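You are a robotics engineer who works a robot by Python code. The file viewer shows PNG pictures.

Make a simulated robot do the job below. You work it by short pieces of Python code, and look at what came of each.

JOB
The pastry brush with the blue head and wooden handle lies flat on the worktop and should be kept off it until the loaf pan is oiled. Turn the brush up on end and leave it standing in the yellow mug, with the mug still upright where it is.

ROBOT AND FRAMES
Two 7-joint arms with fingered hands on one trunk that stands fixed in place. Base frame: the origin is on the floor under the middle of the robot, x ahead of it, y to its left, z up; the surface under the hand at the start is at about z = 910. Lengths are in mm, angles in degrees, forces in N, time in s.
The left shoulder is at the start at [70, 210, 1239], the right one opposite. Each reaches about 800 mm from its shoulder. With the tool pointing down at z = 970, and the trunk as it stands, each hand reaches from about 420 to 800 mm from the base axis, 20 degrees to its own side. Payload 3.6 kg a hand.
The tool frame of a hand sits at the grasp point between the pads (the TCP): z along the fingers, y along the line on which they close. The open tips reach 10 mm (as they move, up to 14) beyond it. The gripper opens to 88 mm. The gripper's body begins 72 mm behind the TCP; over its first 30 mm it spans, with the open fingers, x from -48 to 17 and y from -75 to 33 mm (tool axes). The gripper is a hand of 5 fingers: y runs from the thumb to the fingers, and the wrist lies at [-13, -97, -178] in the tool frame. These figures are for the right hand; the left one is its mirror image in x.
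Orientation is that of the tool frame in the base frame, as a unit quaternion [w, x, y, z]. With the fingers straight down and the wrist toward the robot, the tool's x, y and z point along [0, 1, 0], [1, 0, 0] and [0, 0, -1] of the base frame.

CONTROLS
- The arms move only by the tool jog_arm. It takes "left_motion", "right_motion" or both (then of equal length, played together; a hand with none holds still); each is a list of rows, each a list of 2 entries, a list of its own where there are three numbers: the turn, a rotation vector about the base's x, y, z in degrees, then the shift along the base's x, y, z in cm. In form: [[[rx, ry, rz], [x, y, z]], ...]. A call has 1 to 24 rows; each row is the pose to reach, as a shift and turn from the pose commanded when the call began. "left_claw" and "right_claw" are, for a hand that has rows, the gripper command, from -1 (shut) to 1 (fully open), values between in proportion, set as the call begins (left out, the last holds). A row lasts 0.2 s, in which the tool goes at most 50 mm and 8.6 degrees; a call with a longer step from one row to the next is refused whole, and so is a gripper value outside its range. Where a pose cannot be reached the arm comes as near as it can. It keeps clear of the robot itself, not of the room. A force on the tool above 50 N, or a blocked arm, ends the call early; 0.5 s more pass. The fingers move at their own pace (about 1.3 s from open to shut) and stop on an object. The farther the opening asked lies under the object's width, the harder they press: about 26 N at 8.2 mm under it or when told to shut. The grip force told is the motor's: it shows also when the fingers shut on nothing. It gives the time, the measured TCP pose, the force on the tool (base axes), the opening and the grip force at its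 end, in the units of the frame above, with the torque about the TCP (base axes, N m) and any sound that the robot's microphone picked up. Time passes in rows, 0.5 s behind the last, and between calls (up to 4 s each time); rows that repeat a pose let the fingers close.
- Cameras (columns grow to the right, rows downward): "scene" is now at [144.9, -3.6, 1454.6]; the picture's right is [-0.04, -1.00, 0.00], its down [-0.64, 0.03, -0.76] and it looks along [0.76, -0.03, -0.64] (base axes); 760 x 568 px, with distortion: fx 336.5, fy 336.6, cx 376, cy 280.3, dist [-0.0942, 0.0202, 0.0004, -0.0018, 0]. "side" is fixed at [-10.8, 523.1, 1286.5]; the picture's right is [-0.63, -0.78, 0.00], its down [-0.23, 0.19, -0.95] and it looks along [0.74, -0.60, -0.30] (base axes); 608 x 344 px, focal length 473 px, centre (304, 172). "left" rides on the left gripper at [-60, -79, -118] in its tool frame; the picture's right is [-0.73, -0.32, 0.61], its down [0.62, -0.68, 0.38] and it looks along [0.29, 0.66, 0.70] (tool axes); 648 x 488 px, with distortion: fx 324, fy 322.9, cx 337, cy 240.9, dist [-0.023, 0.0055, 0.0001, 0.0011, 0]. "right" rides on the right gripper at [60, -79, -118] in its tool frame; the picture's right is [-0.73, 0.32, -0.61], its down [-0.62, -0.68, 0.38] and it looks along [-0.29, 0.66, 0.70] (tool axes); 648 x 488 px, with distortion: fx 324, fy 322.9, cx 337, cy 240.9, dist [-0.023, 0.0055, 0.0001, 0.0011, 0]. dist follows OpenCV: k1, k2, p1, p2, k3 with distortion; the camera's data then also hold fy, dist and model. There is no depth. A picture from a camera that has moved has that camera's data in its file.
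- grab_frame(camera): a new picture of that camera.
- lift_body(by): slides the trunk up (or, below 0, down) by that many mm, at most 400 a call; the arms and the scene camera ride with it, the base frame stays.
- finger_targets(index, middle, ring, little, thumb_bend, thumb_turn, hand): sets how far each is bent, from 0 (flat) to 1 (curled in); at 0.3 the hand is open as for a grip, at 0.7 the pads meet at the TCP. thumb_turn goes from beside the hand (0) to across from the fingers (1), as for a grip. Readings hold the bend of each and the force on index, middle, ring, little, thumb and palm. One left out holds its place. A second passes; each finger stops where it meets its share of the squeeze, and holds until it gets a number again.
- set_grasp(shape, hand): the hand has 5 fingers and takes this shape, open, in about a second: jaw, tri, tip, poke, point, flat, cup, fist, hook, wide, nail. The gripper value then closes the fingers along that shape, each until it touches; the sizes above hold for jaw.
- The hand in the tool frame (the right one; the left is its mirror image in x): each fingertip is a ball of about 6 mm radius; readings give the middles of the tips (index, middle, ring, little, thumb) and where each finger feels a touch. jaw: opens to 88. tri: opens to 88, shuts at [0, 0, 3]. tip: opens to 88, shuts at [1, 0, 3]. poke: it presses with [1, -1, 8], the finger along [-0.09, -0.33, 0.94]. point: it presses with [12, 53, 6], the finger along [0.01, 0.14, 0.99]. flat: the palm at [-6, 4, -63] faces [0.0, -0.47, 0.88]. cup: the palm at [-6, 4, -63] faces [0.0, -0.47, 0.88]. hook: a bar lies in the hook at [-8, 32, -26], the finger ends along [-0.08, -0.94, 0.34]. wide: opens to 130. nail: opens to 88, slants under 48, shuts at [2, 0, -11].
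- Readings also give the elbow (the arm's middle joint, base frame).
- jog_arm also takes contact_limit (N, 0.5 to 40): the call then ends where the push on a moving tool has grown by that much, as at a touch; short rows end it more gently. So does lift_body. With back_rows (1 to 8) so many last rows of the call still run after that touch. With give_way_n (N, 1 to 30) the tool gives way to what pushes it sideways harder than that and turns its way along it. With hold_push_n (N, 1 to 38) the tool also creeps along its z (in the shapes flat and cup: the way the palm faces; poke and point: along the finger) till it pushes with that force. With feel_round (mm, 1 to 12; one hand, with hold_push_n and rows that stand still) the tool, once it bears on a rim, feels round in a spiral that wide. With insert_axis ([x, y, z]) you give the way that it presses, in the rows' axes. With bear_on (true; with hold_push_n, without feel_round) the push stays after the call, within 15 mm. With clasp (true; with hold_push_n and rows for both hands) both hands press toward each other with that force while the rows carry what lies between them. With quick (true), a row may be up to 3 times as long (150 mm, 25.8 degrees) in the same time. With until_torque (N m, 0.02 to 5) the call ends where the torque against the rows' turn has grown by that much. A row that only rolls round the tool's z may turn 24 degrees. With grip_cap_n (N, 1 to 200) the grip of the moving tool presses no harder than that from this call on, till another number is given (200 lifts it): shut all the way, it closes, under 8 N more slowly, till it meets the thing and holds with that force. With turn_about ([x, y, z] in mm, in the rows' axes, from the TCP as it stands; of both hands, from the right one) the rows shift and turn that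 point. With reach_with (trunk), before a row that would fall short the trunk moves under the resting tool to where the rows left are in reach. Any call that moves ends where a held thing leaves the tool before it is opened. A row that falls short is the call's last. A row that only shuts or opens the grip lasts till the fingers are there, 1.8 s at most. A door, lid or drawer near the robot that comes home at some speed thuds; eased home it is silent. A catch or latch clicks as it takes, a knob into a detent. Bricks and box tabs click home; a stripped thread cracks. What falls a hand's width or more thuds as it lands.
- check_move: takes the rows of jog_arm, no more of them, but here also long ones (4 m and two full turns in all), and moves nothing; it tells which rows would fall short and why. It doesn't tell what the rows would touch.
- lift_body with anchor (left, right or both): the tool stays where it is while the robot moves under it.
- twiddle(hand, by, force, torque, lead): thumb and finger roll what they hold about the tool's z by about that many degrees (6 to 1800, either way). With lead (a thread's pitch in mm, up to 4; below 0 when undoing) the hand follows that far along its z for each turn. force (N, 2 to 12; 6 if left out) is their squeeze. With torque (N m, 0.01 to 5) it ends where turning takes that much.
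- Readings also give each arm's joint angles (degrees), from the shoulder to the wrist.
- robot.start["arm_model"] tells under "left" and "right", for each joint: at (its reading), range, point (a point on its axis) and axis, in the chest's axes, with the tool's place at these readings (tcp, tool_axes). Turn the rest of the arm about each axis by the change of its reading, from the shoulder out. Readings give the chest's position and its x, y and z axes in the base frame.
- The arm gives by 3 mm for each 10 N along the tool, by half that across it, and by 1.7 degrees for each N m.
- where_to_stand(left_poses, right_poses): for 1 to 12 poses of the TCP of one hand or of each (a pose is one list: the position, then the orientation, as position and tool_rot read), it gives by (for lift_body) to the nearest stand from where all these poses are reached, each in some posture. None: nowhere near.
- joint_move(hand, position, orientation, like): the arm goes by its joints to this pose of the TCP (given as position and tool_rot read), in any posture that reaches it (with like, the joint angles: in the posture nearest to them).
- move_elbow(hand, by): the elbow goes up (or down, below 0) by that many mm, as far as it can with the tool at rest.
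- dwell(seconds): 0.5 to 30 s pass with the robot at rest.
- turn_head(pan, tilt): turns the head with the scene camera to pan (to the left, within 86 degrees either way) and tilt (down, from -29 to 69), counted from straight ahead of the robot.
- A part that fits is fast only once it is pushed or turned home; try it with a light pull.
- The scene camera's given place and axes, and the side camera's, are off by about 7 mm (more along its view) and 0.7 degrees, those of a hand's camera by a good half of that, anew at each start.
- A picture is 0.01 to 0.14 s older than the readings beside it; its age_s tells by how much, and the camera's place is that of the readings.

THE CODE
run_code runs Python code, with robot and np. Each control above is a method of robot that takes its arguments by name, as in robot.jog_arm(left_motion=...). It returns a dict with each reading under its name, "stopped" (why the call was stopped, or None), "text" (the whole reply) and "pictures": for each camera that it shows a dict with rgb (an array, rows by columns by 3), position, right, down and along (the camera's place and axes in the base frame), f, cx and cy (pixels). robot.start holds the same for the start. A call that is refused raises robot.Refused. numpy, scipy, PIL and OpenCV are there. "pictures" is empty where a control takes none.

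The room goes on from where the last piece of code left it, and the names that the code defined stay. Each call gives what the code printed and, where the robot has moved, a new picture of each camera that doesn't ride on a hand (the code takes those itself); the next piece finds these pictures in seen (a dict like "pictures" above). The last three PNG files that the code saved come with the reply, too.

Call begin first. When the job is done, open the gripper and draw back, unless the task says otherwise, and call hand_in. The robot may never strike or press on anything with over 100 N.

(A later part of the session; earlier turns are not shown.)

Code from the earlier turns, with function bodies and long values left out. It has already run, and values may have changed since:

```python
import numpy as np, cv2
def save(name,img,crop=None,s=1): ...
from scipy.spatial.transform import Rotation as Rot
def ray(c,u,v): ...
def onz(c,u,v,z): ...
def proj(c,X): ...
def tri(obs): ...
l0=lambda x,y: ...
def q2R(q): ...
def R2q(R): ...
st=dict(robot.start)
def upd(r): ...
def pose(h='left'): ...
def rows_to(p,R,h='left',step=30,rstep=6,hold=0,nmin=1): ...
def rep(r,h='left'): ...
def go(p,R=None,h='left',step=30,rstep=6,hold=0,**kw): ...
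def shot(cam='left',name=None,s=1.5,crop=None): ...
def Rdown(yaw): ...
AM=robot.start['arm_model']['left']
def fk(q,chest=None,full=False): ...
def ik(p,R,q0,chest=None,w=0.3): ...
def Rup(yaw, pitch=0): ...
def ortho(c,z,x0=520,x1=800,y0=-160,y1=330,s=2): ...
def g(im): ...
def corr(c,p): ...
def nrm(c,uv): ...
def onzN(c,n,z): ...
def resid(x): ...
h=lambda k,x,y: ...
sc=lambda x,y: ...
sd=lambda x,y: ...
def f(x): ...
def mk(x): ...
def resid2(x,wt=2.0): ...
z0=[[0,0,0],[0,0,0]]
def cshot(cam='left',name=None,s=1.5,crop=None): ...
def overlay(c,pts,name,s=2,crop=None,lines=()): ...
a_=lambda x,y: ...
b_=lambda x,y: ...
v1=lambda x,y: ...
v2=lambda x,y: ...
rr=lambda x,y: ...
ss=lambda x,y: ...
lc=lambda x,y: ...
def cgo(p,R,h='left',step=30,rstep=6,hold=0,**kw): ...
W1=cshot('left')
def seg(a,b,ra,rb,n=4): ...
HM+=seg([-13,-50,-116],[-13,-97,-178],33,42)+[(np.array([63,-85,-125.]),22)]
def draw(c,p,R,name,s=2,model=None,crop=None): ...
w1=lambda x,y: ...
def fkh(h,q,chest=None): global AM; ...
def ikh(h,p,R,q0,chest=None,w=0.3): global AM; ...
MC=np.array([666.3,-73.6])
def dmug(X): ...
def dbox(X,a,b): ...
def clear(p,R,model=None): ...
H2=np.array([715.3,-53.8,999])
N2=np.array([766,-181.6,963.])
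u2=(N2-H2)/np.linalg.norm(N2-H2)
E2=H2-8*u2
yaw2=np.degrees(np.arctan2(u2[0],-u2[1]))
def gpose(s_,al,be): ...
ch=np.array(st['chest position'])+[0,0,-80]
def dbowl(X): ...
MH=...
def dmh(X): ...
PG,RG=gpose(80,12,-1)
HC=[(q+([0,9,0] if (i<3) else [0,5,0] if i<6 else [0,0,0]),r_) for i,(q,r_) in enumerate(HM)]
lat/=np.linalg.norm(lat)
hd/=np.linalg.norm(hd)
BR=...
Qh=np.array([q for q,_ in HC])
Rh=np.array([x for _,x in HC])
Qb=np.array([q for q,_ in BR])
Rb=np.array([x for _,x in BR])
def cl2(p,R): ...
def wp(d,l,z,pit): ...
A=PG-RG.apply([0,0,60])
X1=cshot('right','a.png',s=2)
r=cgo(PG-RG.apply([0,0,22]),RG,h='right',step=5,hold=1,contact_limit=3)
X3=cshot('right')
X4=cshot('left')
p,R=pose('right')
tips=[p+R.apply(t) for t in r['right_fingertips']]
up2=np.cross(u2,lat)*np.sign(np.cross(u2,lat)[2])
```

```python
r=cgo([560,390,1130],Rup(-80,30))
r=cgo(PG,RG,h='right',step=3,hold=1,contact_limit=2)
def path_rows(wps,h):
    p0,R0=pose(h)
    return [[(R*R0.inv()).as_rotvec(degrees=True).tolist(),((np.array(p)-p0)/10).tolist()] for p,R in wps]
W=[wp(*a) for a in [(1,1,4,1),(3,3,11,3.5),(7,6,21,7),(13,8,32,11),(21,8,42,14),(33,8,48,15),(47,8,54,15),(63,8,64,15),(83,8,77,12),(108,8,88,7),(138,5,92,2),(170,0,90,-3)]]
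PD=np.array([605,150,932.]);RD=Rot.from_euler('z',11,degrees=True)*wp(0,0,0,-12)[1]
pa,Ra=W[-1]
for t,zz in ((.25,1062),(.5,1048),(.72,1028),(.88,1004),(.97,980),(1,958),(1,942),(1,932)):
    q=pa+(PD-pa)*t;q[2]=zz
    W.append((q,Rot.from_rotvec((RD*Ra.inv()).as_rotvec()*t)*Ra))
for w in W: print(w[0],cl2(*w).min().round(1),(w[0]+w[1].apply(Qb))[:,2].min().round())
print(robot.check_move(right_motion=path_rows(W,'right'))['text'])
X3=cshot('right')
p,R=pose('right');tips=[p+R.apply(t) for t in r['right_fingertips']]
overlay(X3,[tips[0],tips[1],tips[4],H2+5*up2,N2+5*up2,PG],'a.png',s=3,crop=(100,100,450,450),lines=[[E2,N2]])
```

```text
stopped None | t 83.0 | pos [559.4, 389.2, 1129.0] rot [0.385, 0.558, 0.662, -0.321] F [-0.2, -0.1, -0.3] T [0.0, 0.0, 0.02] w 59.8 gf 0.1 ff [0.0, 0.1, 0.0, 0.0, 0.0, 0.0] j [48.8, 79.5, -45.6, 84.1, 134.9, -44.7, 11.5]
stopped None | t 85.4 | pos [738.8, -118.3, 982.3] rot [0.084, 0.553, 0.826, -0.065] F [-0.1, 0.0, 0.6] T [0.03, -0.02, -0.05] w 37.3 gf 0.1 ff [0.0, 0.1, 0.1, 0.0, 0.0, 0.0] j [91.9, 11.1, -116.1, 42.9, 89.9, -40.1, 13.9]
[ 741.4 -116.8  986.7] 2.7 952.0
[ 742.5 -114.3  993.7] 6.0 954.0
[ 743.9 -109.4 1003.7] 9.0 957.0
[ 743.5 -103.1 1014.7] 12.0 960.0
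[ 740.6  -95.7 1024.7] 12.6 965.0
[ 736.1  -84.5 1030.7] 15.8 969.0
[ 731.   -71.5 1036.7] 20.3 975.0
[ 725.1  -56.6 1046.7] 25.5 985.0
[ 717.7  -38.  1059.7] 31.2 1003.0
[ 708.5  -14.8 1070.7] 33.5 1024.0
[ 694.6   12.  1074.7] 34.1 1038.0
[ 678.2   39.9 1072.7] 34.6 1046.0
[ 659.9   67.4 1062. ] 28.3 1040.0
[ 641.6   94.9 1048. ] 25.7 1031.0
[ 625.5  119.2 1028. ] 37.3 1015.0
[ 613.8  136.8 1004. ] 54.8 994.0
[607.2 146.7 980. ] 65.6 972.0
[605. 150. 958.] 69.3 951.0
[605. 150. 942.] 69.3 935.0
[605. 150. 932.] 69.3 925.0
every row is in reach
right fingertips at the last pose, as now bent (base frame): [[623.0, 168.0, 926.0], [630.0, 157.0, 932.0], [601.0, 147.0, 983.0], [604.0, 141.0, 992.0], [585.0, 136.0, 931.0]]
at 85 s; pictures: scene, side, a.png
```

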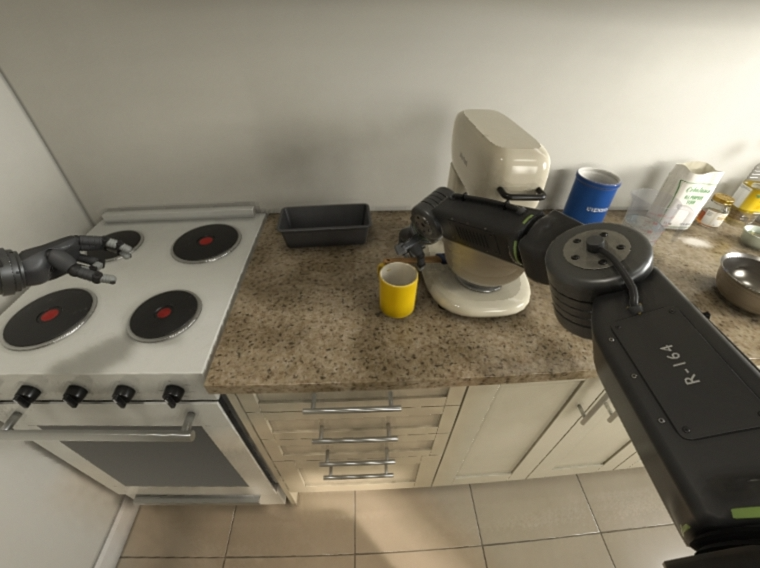

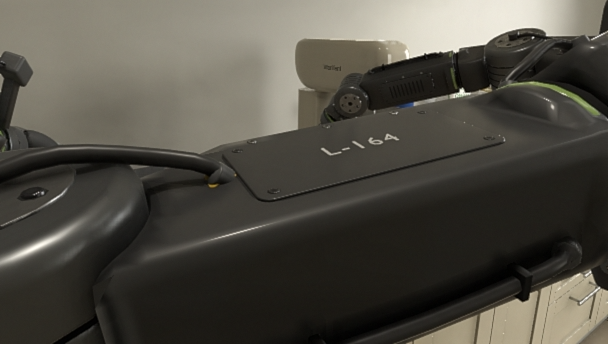

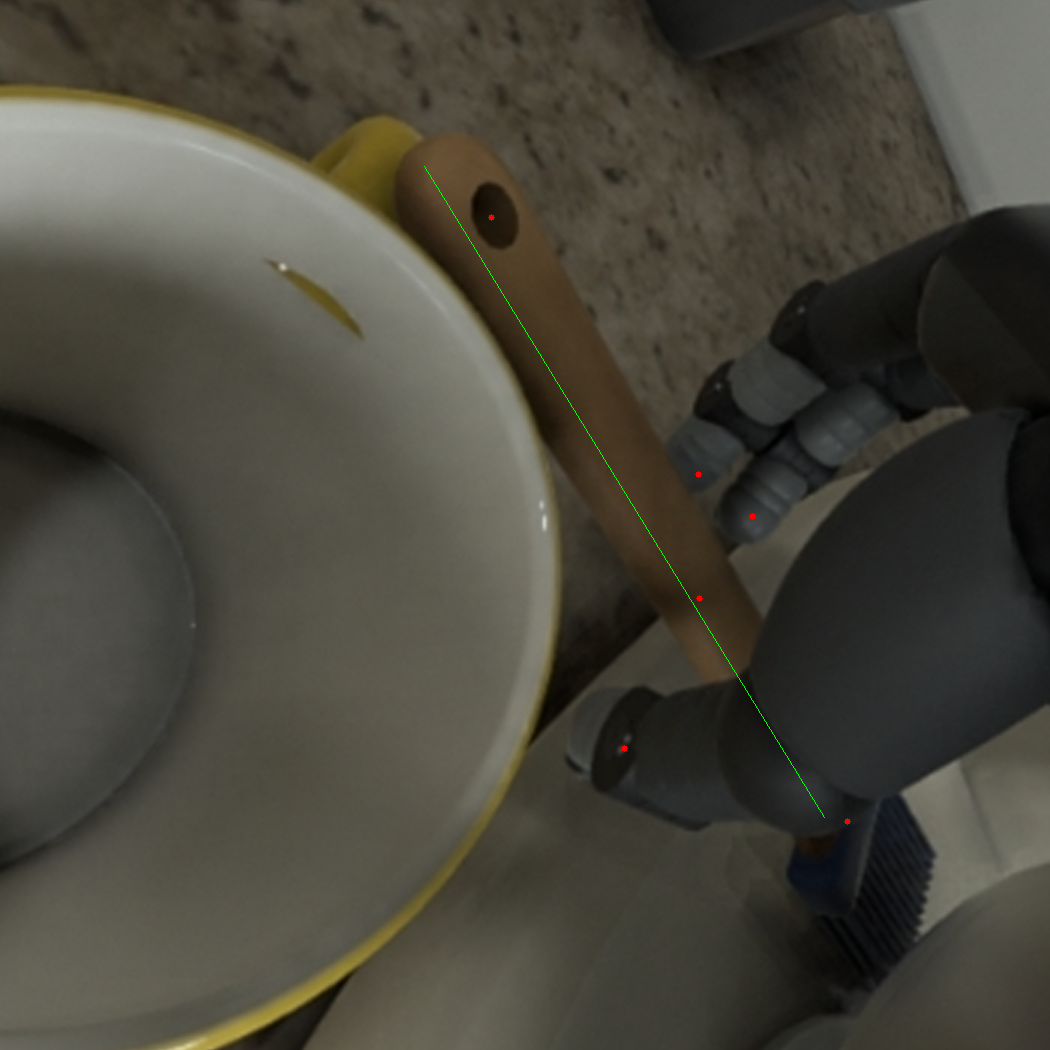

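```python
r=go(PG,RG,h='right',step=1,hold=1)
r=upd(robot.jog_arm(right_motion=[z0]*2,right_claw=-1,grip_cap_n=8));rep(r,'right');print(r['right_fingertips'],r.get('right_touch'))
Y1=shot('right')
ff=r['right_finger forces']
if r['right_grip_force']>4 and ff[4]>3 and 10<r['right_gripper_width']<20:
    r=upd(robot.jog_arm(right_motion=path_rows(W[:3],'right')));rep(r,'right');print(r['right_fingertips'],r.get('right_touch'))
    Y2=shot('right');save('b.png',Y2['rgb'],(100,100,450,450),2.5)
    if r['stopped'] is None and r['right_grip_force']>4 and np.linalg.norm(r['right_force'])<3:
        r=upd(robot.jog_arm(right_motion=path_rows(W[3:],'right')));rep(r,'right');print(r['right_fingertips'],r.get('right_touch'),[l for l in r['text'].split('\n') if 'heard' in l])
        Y3=shot('right');save('c.png',Y3['rgb'],s=1.5)
save('a.png',Y1['rgb'],(100,100,450,450),2.5)
```

```text
stopped None | t 86.3 | pos [741.7, -117.9, 983.0] rot [0.082, 0.557, 0.824, -0.065] F [0.5, -0.4, 0.0] T [-0.01, 0.0, -0.03] w 37.3 gf 0.1 ff [0.0, 0.0, 0.1, 0.0, 0.0, 0.0] j [91.6, 10.3, -115.7, 41.2, 90.3, -40.6, 13.3]
stopped None | t 88.2 | pos [741.9, -118.1, 982.8] rot [0.083, 0.557, 0.824, -0.065] F [-0.4, 0.1, 0.5] T [-0.04, 0.02, 0.0] w 11.2 gf 8.1 ff [2.7, 4.8, 0.0, 0.0, 7.4, 0.0] j [91.6, 10.3, -115.7, 41.1, 90.3, -40.5, 13.2]
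[[6.4, 9.7, 2.3], [-6.7, 9.9, 3.6], [-20.5, -5.5, -48.9], [-30.2, -7.8, -53.6], [-0.7, -13.9, 1.8]] [[5.7, 7.6, -0.3], [-6.2, 5.6, 3.4], None, None, [0.3, -10.7, 2.3]]
stopped None | t 89.4 | pos [743.4, -106.8, 1004.9] rot [0.027, 0.559, 0.828, -0.033] F [0.6, -0.4, -0.9] T [0.0, 0.03, 0.01] w 11.5 gf 7.7 ff [2.5, 4.7, 0.0, 0.0, 7.7, 0.0] j [90.6, 9.5, -108.0, 34.7, 98.4, -44.7, 3.4]
[[7.3, 9.6, 2.9], [-8.1, 9.2, 3.7], [-21.1, -4.9, -53.7], [-30.7, -5.1, -58.4], [1.1, -14.7, 2.0]] [[6.4, 6.7, -1.1], [-7.6, 5.9, 4.6], None, None, [-0.5, -10.0, 1.3]]
stopped None | t 93.5 | pos [603.9, 148.9, 931.6] rot [0.181, 0.466, 0.859, -0.105] F [-0.6, 1.2, -0.3] T [-0.07, -0.01, -0.01] w 10.2 gf 8.5 ff [3.1, 7.3, 0.1, 0.1, 7.6, 0.0] j [75.0, -14.7, -95.1, 50.4, 37.5, -64.0, 39.2]
[[8.0, 8.4, 2.6], [-8.1, 9.2, 3.7], [-21.1, -2.5, -54.9], [-30.7, -5.1, -58.4], [-1.0, -12.5, 2.1]] [[7.0, 7.0, -2.3], [-6.3, 7.4, 4.4], None, None, [-1.7, -9.1, 1.8]] []
at 93 s; pictures: scene, side, b.png, c.png, a.png
```

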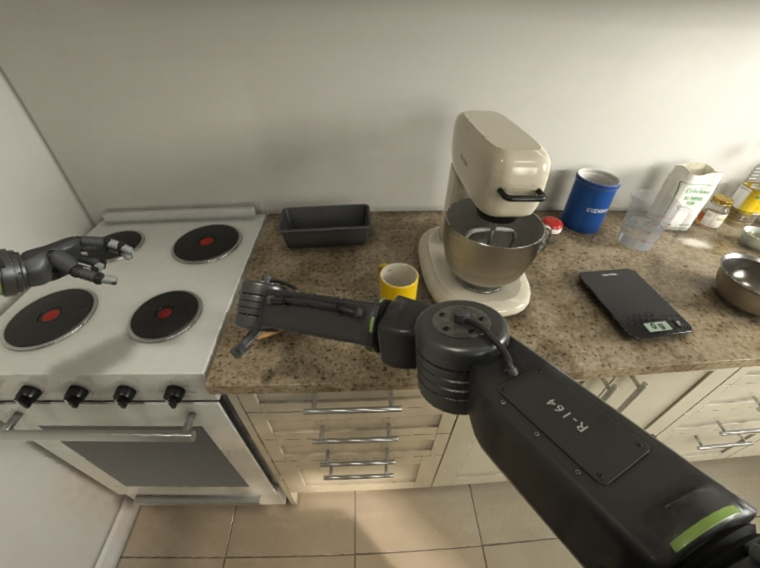

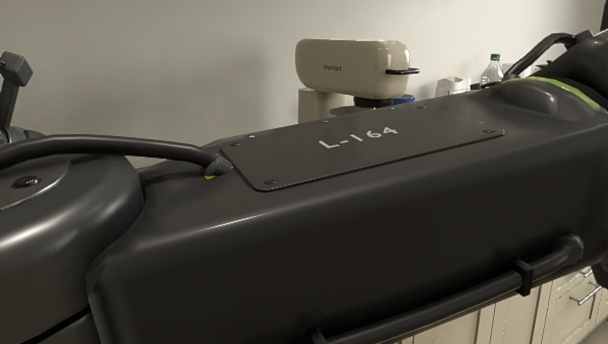

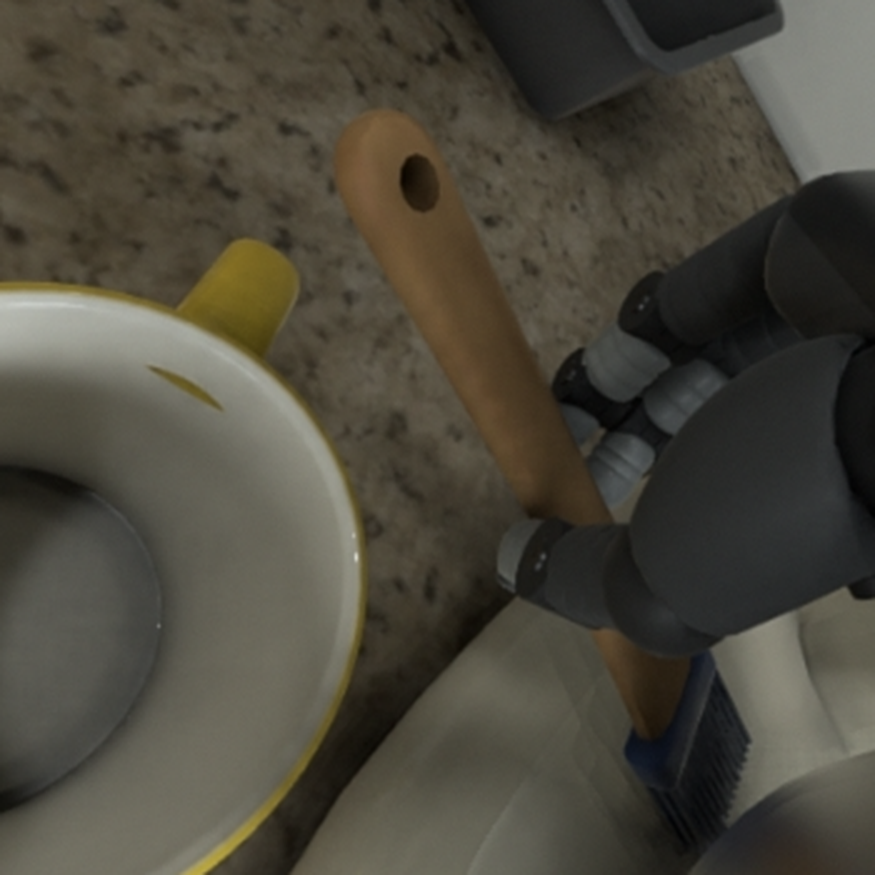

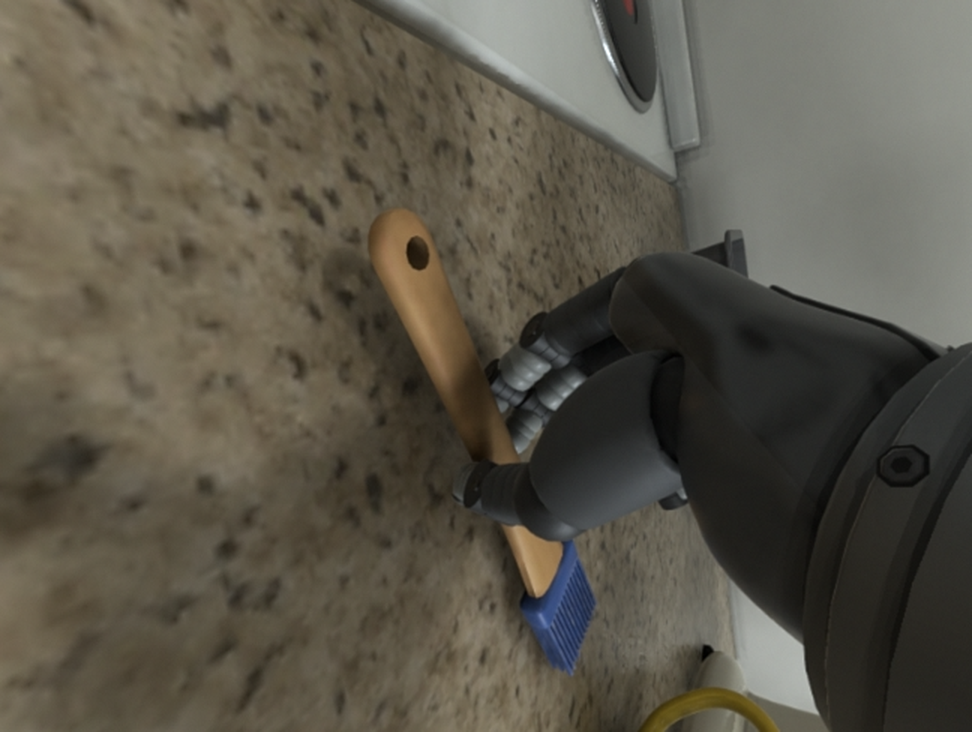

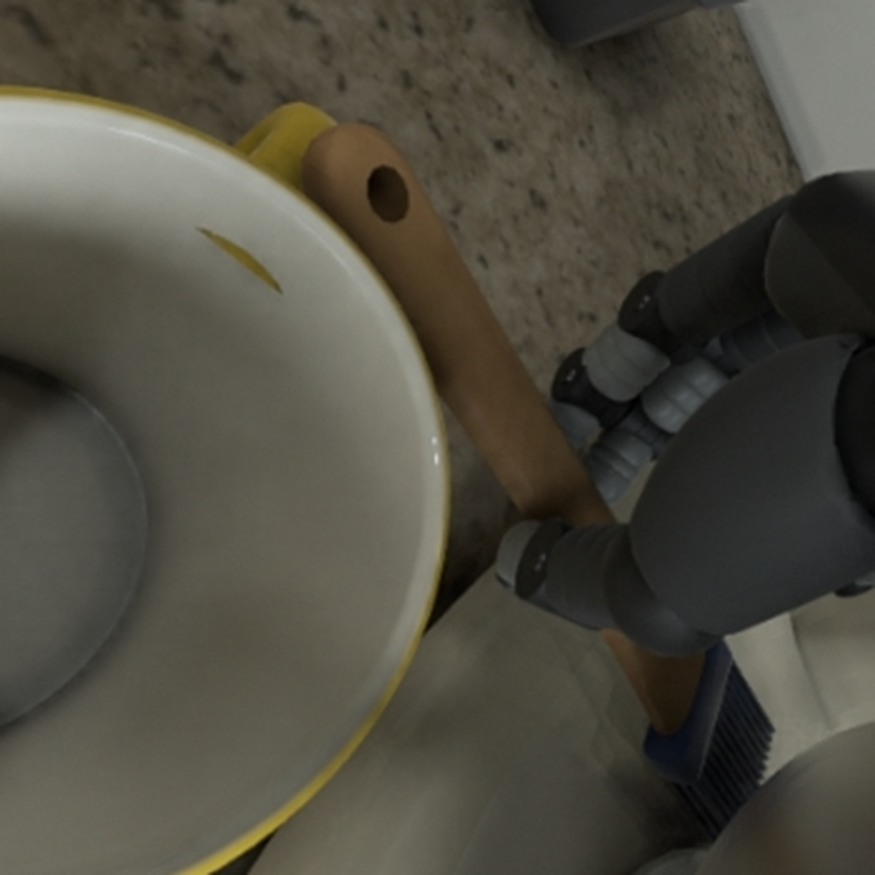

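```python
p,R=pose('right')
r=go([p[0],p[1],921],R,h='right',step=2,contact_limit=2.5)
r=upd(robot.jog_arm(right_motion=[z0]*3,right_claw=36/44-1));rep(r,'right')
Y4=shot('right','a.png')
p,R=pose('right')
r=go(p+[0,0,50],R,h='right',step=8)
r=cgo([560,100,1070],Rdown(25),h='right')
Y5=cshot('right','b.png')
```

```text
stopped stopped in row 6 (right hand): the force on the tool changed by as much as was asked; the commanded pose now lies on the row's line, as far along as the tool got | t 95.3 | pos [605.2, 147.5, 923.9] rot [0.181, 0.466, 0.859, -0.105] F [-0.1, -0.3, 0.2] T [-0.09, -0.02, -0.03] w 10.2 gf 8.3 ff [4.2, 7.2, 0.0, 0.1, 7.8, 0.1] j [73.5, -14.8, -93.7, 49.7, 35.5, -63.9, 38.5]
stopped None | t 97.5 | pos [602.8, 148.4, 923.9] rot [0.181, 0.467, 0.86, -0.104] F [0.5, 0.8, 1.6] T [0.04, -0.07, 0.03] w 34.9 gf 0.1 ff [1.7, 0.1, 0.1, 0.0, 0.0, 0.1] j [73.6, -14.4, -93.7, 50.4, 35.4, -64.0, 38.8]
stopped None | t 99.4 | pos [604.5, 147.1, 972.4] rot [0.181, 0.467, 0.86, -0.104] F [-0.6, 0.1, 0.4] T [-0.02, 0.03, 0.01] w 35.0 gf 0.0 ff [0.0, 0.0, 0.0, 0.0, 0.0, 0.0] j [78.8, -12.6, -91.8, 55.6, 39.5, -68.7, 37.8]
stopped None | t 101.7 | pos [560.7, 102.3, 1070.9] rot [-0.002, 0.536, 0.844, -0.002] F [-0.1, 0.2, -0.2] T [0.0, 0.0, -0.02] w 35.2 gf 0.0 ff [0.1, 0.0, 0.0, 0.0, 0.0, 0.1] j [91.1, 8.8, -88.5, 85.0, 61.0, -69.2, 56.3]
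at 102 s; pictures: scene, side, a.png, b.png
```

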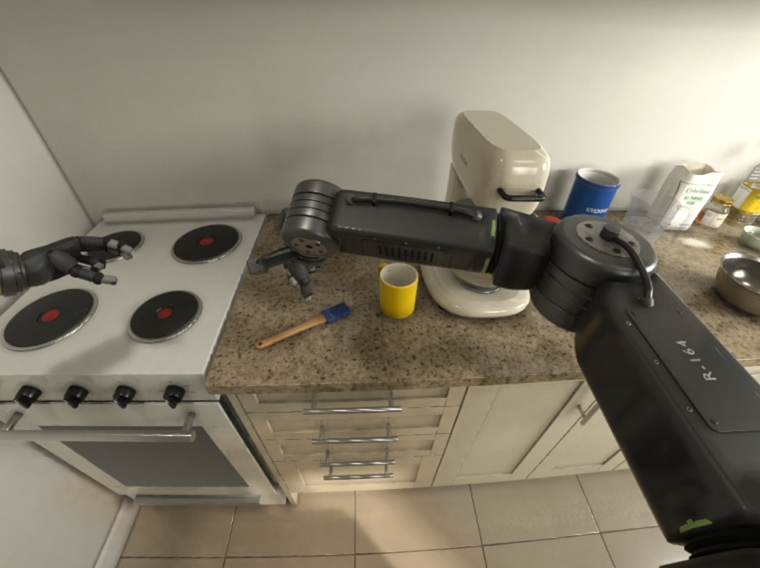

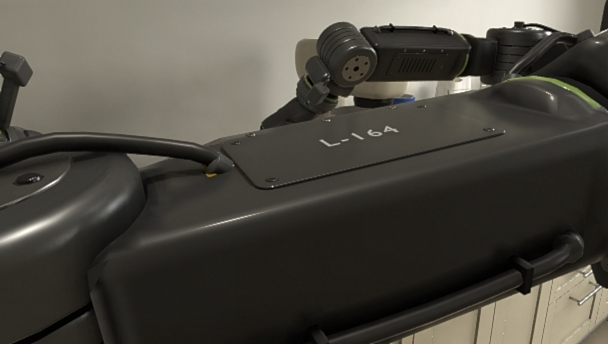

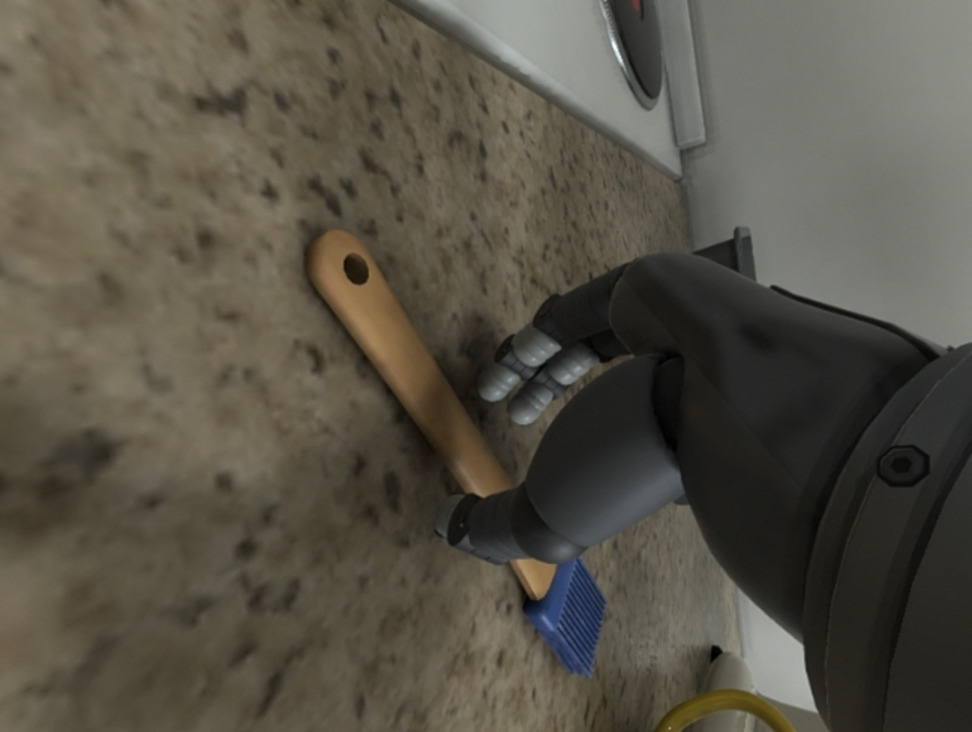

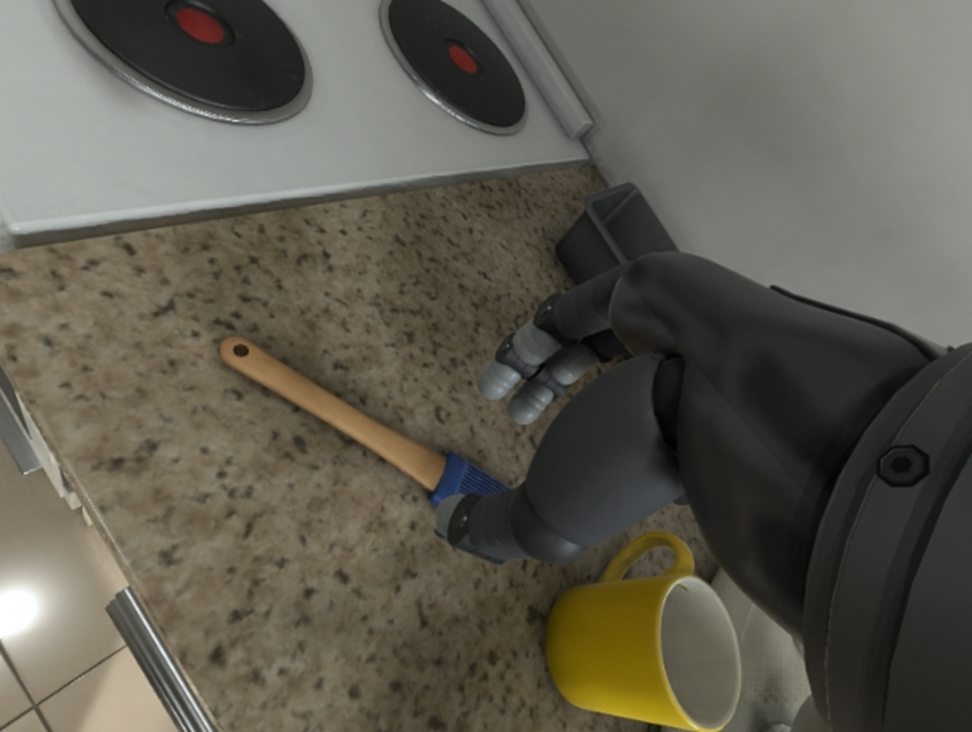

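```python
r=cgo([490,-100,1150],Rdown(30),h='right')
r=cgo([460,-290,1150],Rdown(55),h='right')
y5=lambda x,y:(Y5,(x+.5)/1.5-.5,(y+.5)/1.5-.5)
H3=onz(*y5(241,350),920);N3=onz(*y5(440,472),920);print(H3,N3,np.linalg.norm(H3-N3))
u3=(N3-H3)/np.linalg.norm(N3-H3);yaw3=np.degrees(np.arctan2(u3[0],-u3[1]));print(yaw3)
r=upd(robot.set_grasp(shape='nail',hand='left'))
r=cgo([580,250,1100],Rdown(0))
G3=N3-u3*10
r=cgo([G3[0],G3[1]+10,1000],Rdown(yaw3),left_claw=36/44-1);print(r['left_elbow'],r['left_fingertips'])
Z1=cshot('left','a.png',s=2);Z2=cshot('right','b.png')
```

```text
stopped None | t 103.9 | pos [489.3, -100.7, 1148.4] rot [0.002, 0.501, 0.865, 0.003] F [-0.2, 0.2, 0.7] T [0.0, 0.02, 0.01] w 35.2 gf 0.1 ff [0.0, 0.0, 0.1, 0.1, 0.0, 0.0] j [100.3, 49.4, -84.0, 119.2, 77.4, -70.5, 43.7]
stopped None | t 106.1 | pos [462.5, -290.6, 1149.8] rot [0.001, 0.3, 0.954, 0.001] F [0.9, -0.4, 0.0] T [0.02, -0.01, -0.01] w 35.2 gf 0.0 ff [0.0, 0.1, 0.0, 0.1, 0.1, 0.1] j [92.6, 77.9, -76.3, 109.3, 110.3, -70.6, -23.3]
[565.8 209.1 920. ] [634.5  88.5 920. ] 138.7058053400582
29.662179499641493
stopped None | t 110.7 | pos [580.4, 252.3, 1098.5] rot [-0.002, 0.707, 0.707, -0.001] F [-0.9, 0.4, 0.9] T [0.01, 0.02, 0.01] w 81.6 gf 0.0 ff [0.0, 0.0, 0.1, 0.0, 0.0, 0.1] j [83.0, 56.4, -73.4, 103.4, 62.0, -75.5, 47.2]
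stopped None | t 114.1 | pos [628.7, 106.4, 1001.2] rot [0.001, 0.505, 0.863, 0.0] F [-0.8, 0.1, -0.6] T [0.04, 0.01, -0.01] w 35.8 gf 0.0 ff [0.0, 0.0, 0.0, 0.1, 0.0, 0.0] j [100.3, 19.6, -116.7, 82.5, 64.0, -71.5, 101.5]
[365.9, 286.8, 1277.9] [[-1.8, 24.1, -9.7], [6.7, -2.3, -40.2], [21.4, -6.4, -47.0], [31.3, -7.2, -52.3], [-0.7, -24.8, -11.3]]
at 114 s; pictures: scene, side, a.png, b.png
```

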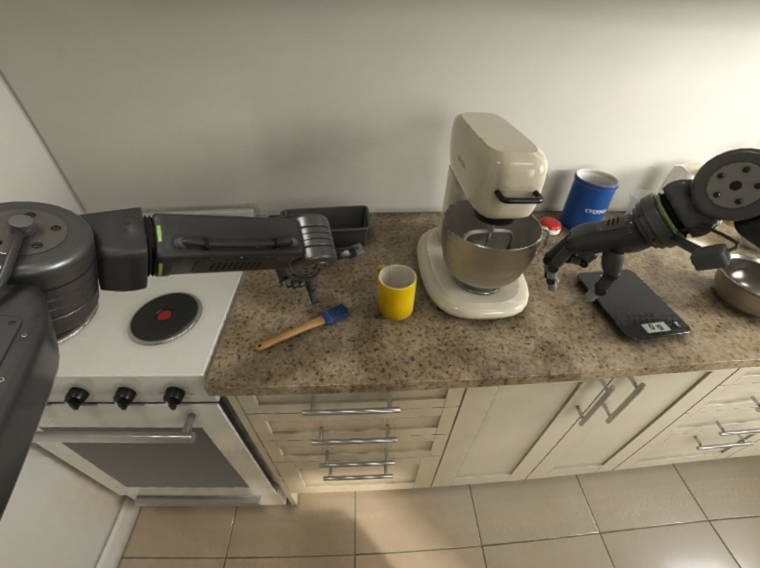

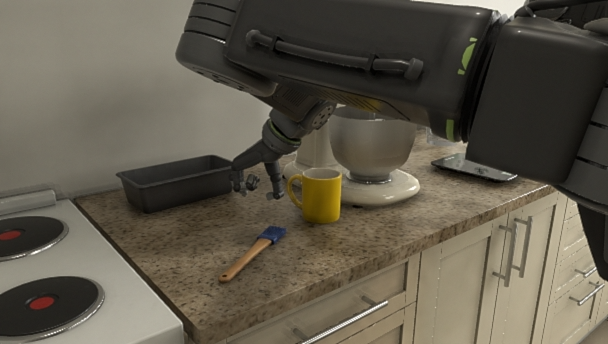

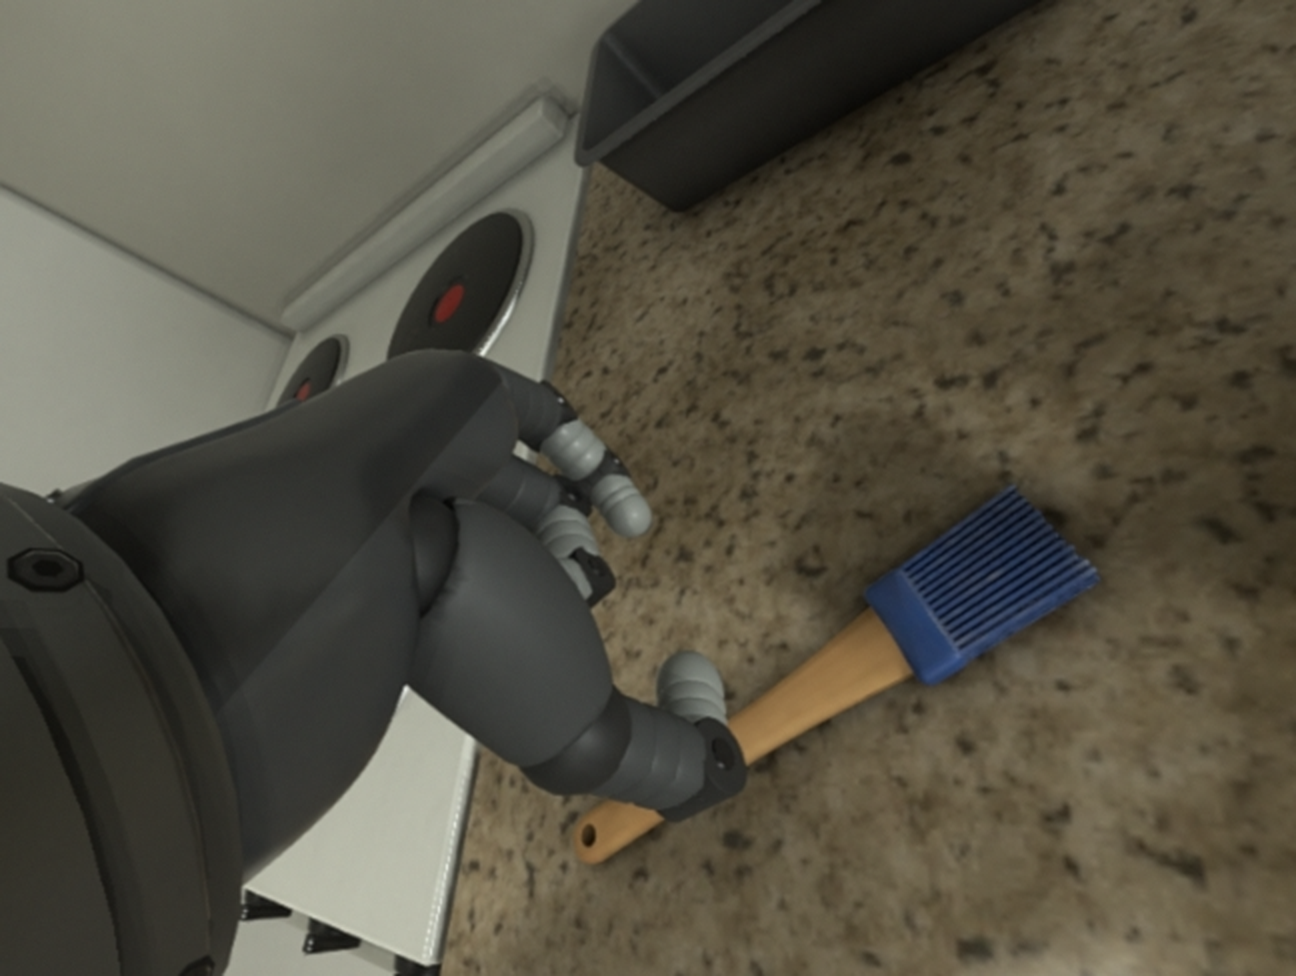

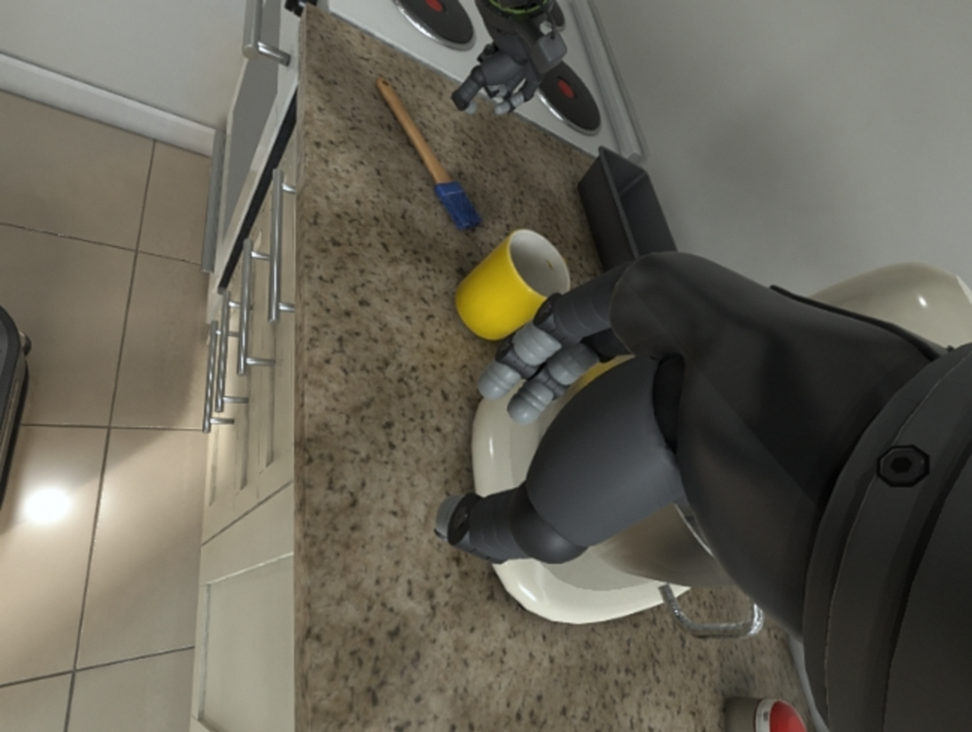

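```python
z1=lambda x,y:(Z1,(x+.5)/2-.5,(y+.5)/2-.5)
print(tri([z1(588,835),y5(241,350)]),onz(*z1(588,835),920))
Na=(onz(*z1(869,610),917)+onz(*z1(913,677),915))/2;print(Na,onz(*z1(869,610),917),onz(*z1(913,677),915))
H3=(onz(*z1(588,835),920)+H3)/2;N3=Na.copy();H3[2]=N3[2]=915
u3=(N3-H3)/np.linalg.norm(N3-H3);yaw3=np.degrees(np.arctan2(u3[0],-u3[1]));print(yaw3,np.linalg.norm(N3-H3))
HL=[(q*[-1,1,1],r_) for q,r_ in HM[9:]]+[(np.array([0,-17,-11.]),7),(np.array([0,-34,-18.]),9),(np.array([-3,-36,-45.]),12),(np.array([-2,17,-11.]),7)]
def mugpose(yaw,pit,off,ztip,Et):
    R=Rup(yaw,pit);d=np.array([np.cos(np.radians(yaw)),np.sin(np.radians(yaw)),0])
    return np.array([MC[0],MC[1],ztip])+d*off-R.apply(Et),R
Et=np.array([138,0,-10.])
for pit,off in ((10,-20),(15,-22),(20,-24),(25,-25),(30,-26),(33,-26)):
    p,R=mugpose(-35,pit,off,917,Et);print(pit,p,clear(p,R,HL))
Wc=[([630,105,1070],Rdown(yaw3)),([630,60,1130],Rup(-45,45)),mugpose(-35,20,-5,1030,Et),mugpose(-35,25,-20,917,Et),mugpose(-35,33,-26,917,Et)]
print(Wc[2][0],robot.check_move(left_motion=path_rows(Wc,'left'))['text'])
G3=N3-u3*10.5
r=go([G3[0],G3[1],925],Rdown(yaw3),step=12,hold=1)
Z3=cshot('left')
p,R=pose();tips=[p+R.apply(t) for t in r['left_fingertips']]
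overlay(Z3,[tips[0],tips[4]],'a.png',s=3,crop=(150,120,560,470),lines=[[[t[0],t[1],z] for z in (t[2],916)] for t in (tips[0],tips[4])]+[[H3,N3]])
```

```text
(array([566.4, 209.6, 917.3]), [0.5, 0.5]) [566.4 206.5 920. ]
[633.1  87.3 916. ] [643.9  93.4 917. ] [622.2  81.2 915. ]
29.078763797380336 137.82521587827415
10 [ 677.6  -81.5 1051.2] [7.3, 81.5, 115.8, 145.5]
15 [ 685.4  -87.  1047.7] [8.7, 73.2, 111.6, 129.1]
20 [ 693.   -92.3 1043.3] [9.6, 65.3, 108.6, 113.3]
25 [ 701.   -97.9 1037.8] [9.3, 57.2, 91.4, 97.6]
30 [ 708.6 -103.2 1031.5] [6.6, 49.5, 73.3, 83.6]
33 [ 713.4 -106.6 1027.3] [3.7, 44.9, 62.1, 75.9]
[ 708.6 -103.2 1156.3] every row is in reach
left fingertips at the last pose, as now bent (base frame): [[721.0, -83.0, 1033.0], [682.0, -88.0, 1042.0], [669.0, -83.0, 1035.0], [660.0, -78.0, 1029.0], [693.0, -122.0, 1033.0]]
stopped None | t 116.0 | pos [628.6, 97.3, 923.8] rot [0.0, 0.505, 0.863, 0.0] F [-0.1, 0.3, 0.5] T [-0.01, -0.02, -0.01] w 35.8 gf 0.1 ff [0.0, 0.0, 0.0, 0.0, 0.1, 0.1] j [91.4, 15.2, -119.5, 75.7, 58.2, -66.5, 105.8]
at 116 s; pictures: scene, side, a.png
```

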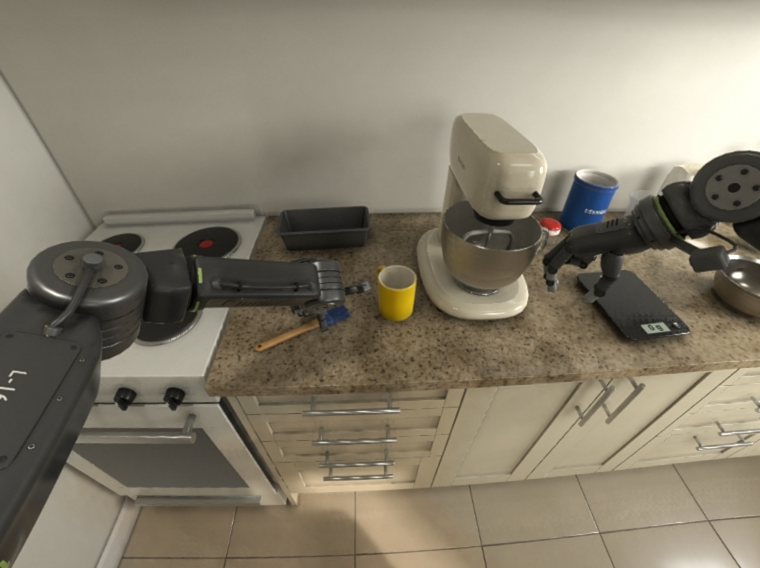

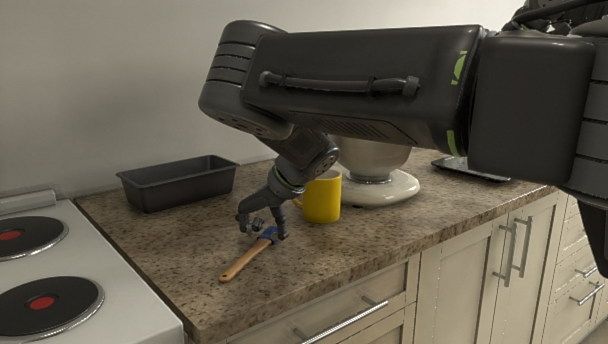

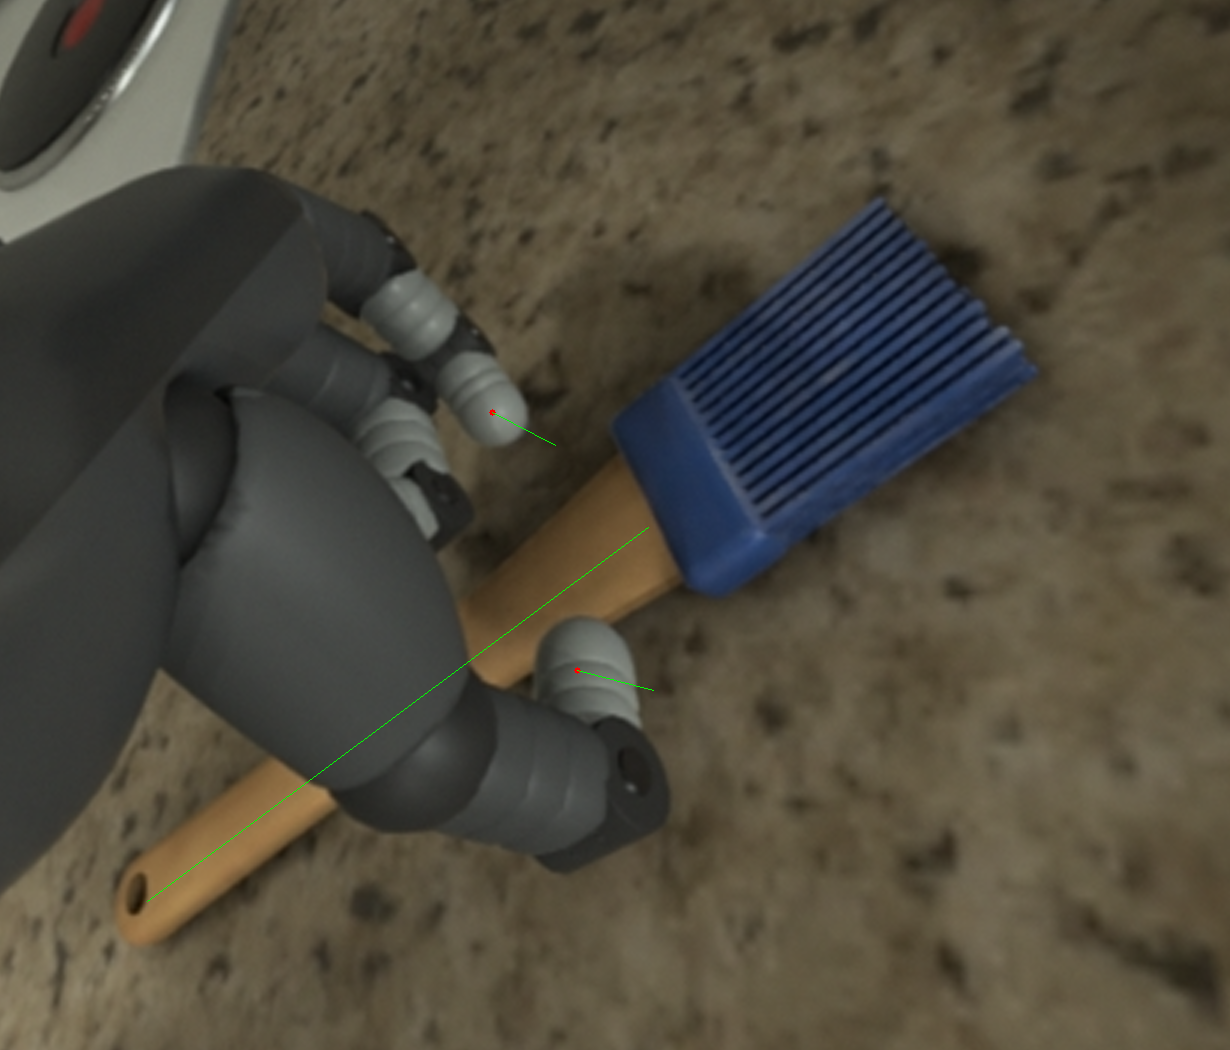

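```python
G3=N3-u3*12
r=go([G3[0],G3[1],910],Rdown(yaw3),step=3,contact_limit=3)
r=upd(robot.jog_arm(left_motion=[z0]*8,hold_push_n=3));rep(r);print(r['left_fingertips'],r.get('left_touch'))
r=upd(robot.jog_arm(left_motion=[z0]*8,left_claw=-1,grip_cap_n=6,hold_push_n=3));rep(r);print(r['left_fingertips'],r.get('left_touch'))
Z4=shot('left','a.png',s=3,crop=(150,120,560,470))
p,R=pose()
r=go(p+[0,0,12],R,step=4,hold=1);print(r['left_fingertips'],r.get('left_touch'))
Z5=shot('left','b.png',s=3,crop=(150,120,560,470))
```

```text
stopped None | t 117.6 | pos [627.1, 97.1, 910.6] rot [-0.001, 0.507, 0.862, -0.001] F [1.2, 0.3, 0.2] T [-0.01, 0.02, -0.01] w 35.8 gf 0.1 ff [0.0, 0.0, 0.0, 0.0, 0.1, 0.1] j [89.7, 14.9, -119.7, 74.7, 56.9, -65.5, 106.1]
stopped None | t 119.5 | pos [628.2, 98.0, 906.8] rot [0.001, 0.507, 0.862, 0.0] F [-0.5, 1.5, 2.1] T [0.0, -0.02, 0.03] w 36.2 gf 0.0 ff [2.3, 0.0, 0.0, 0.1, 0.5, 0.1] j [89.0, 14.6, -119.8, 74.1, 56.3, -65.1, 106.2]
[[-1.5, 23.0, -10.8], [6.7, -2.3, -40.2], [21.4, -6.4, -47.0], [31.3, -7.2, -52.3], [-0.7, -24.8, -11.3]] [[-4.5, 21.8, -4.9], None, None, None, [2.8, -19.9, -5.2]]
stopped None | t 121.5 | pos [628.0, 98.0, 906.4] rot [0.001, 0.507, 0.862, 0.0] F [1.7, -0.6, 4.7] T [0.0, 0.0, 0.0] w 20.3 gf 6.0 ff [8.4, 0.1, 0.1, 0.0, 6.0, 0.1] j [89.0, 14.7, -119.8, 74.2, 56.3, -65.1, 106.3]
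[[-2.1, 15.4, -10.7], [7.4, -2.9, -48.4], [21.2, -6.1, -53.5], [30.2, -6.1, -58.5], [-2.4, -16.4, -12.1]] [[-3.2, 11.7, -8.7], None, None, None, [-2.4, -12.4, -11.0]]
stopped None | t 122.7 | pos [628.9, 95.2, 916.3] rot [-0.001, 0.509, 0.861, -0.001] F [0.0, 0.6, -0.7] T [0.0, 0.01, -0.01] w 19.7 gf 5.9 ff [5.1, 0.0, 0.0, 0.0, 5.1, 0.0] j [90.1, 15.2, -119.1, 75.3, 56.9, -66.1, 105.6]
[[-1.9, 14.7, -10.2], [7.3, -1.5, -49.4], [21.0, -4.1, -54.7], [31.7, -5.2, -58.9], [-1.8, -16.4, -11.7]] [[-2.2, 12.6, -11.6], None, None, None, [-1.8, -12.8, -10.7]]
at 123 s; pictures: scene, side, a.png, b.png
```

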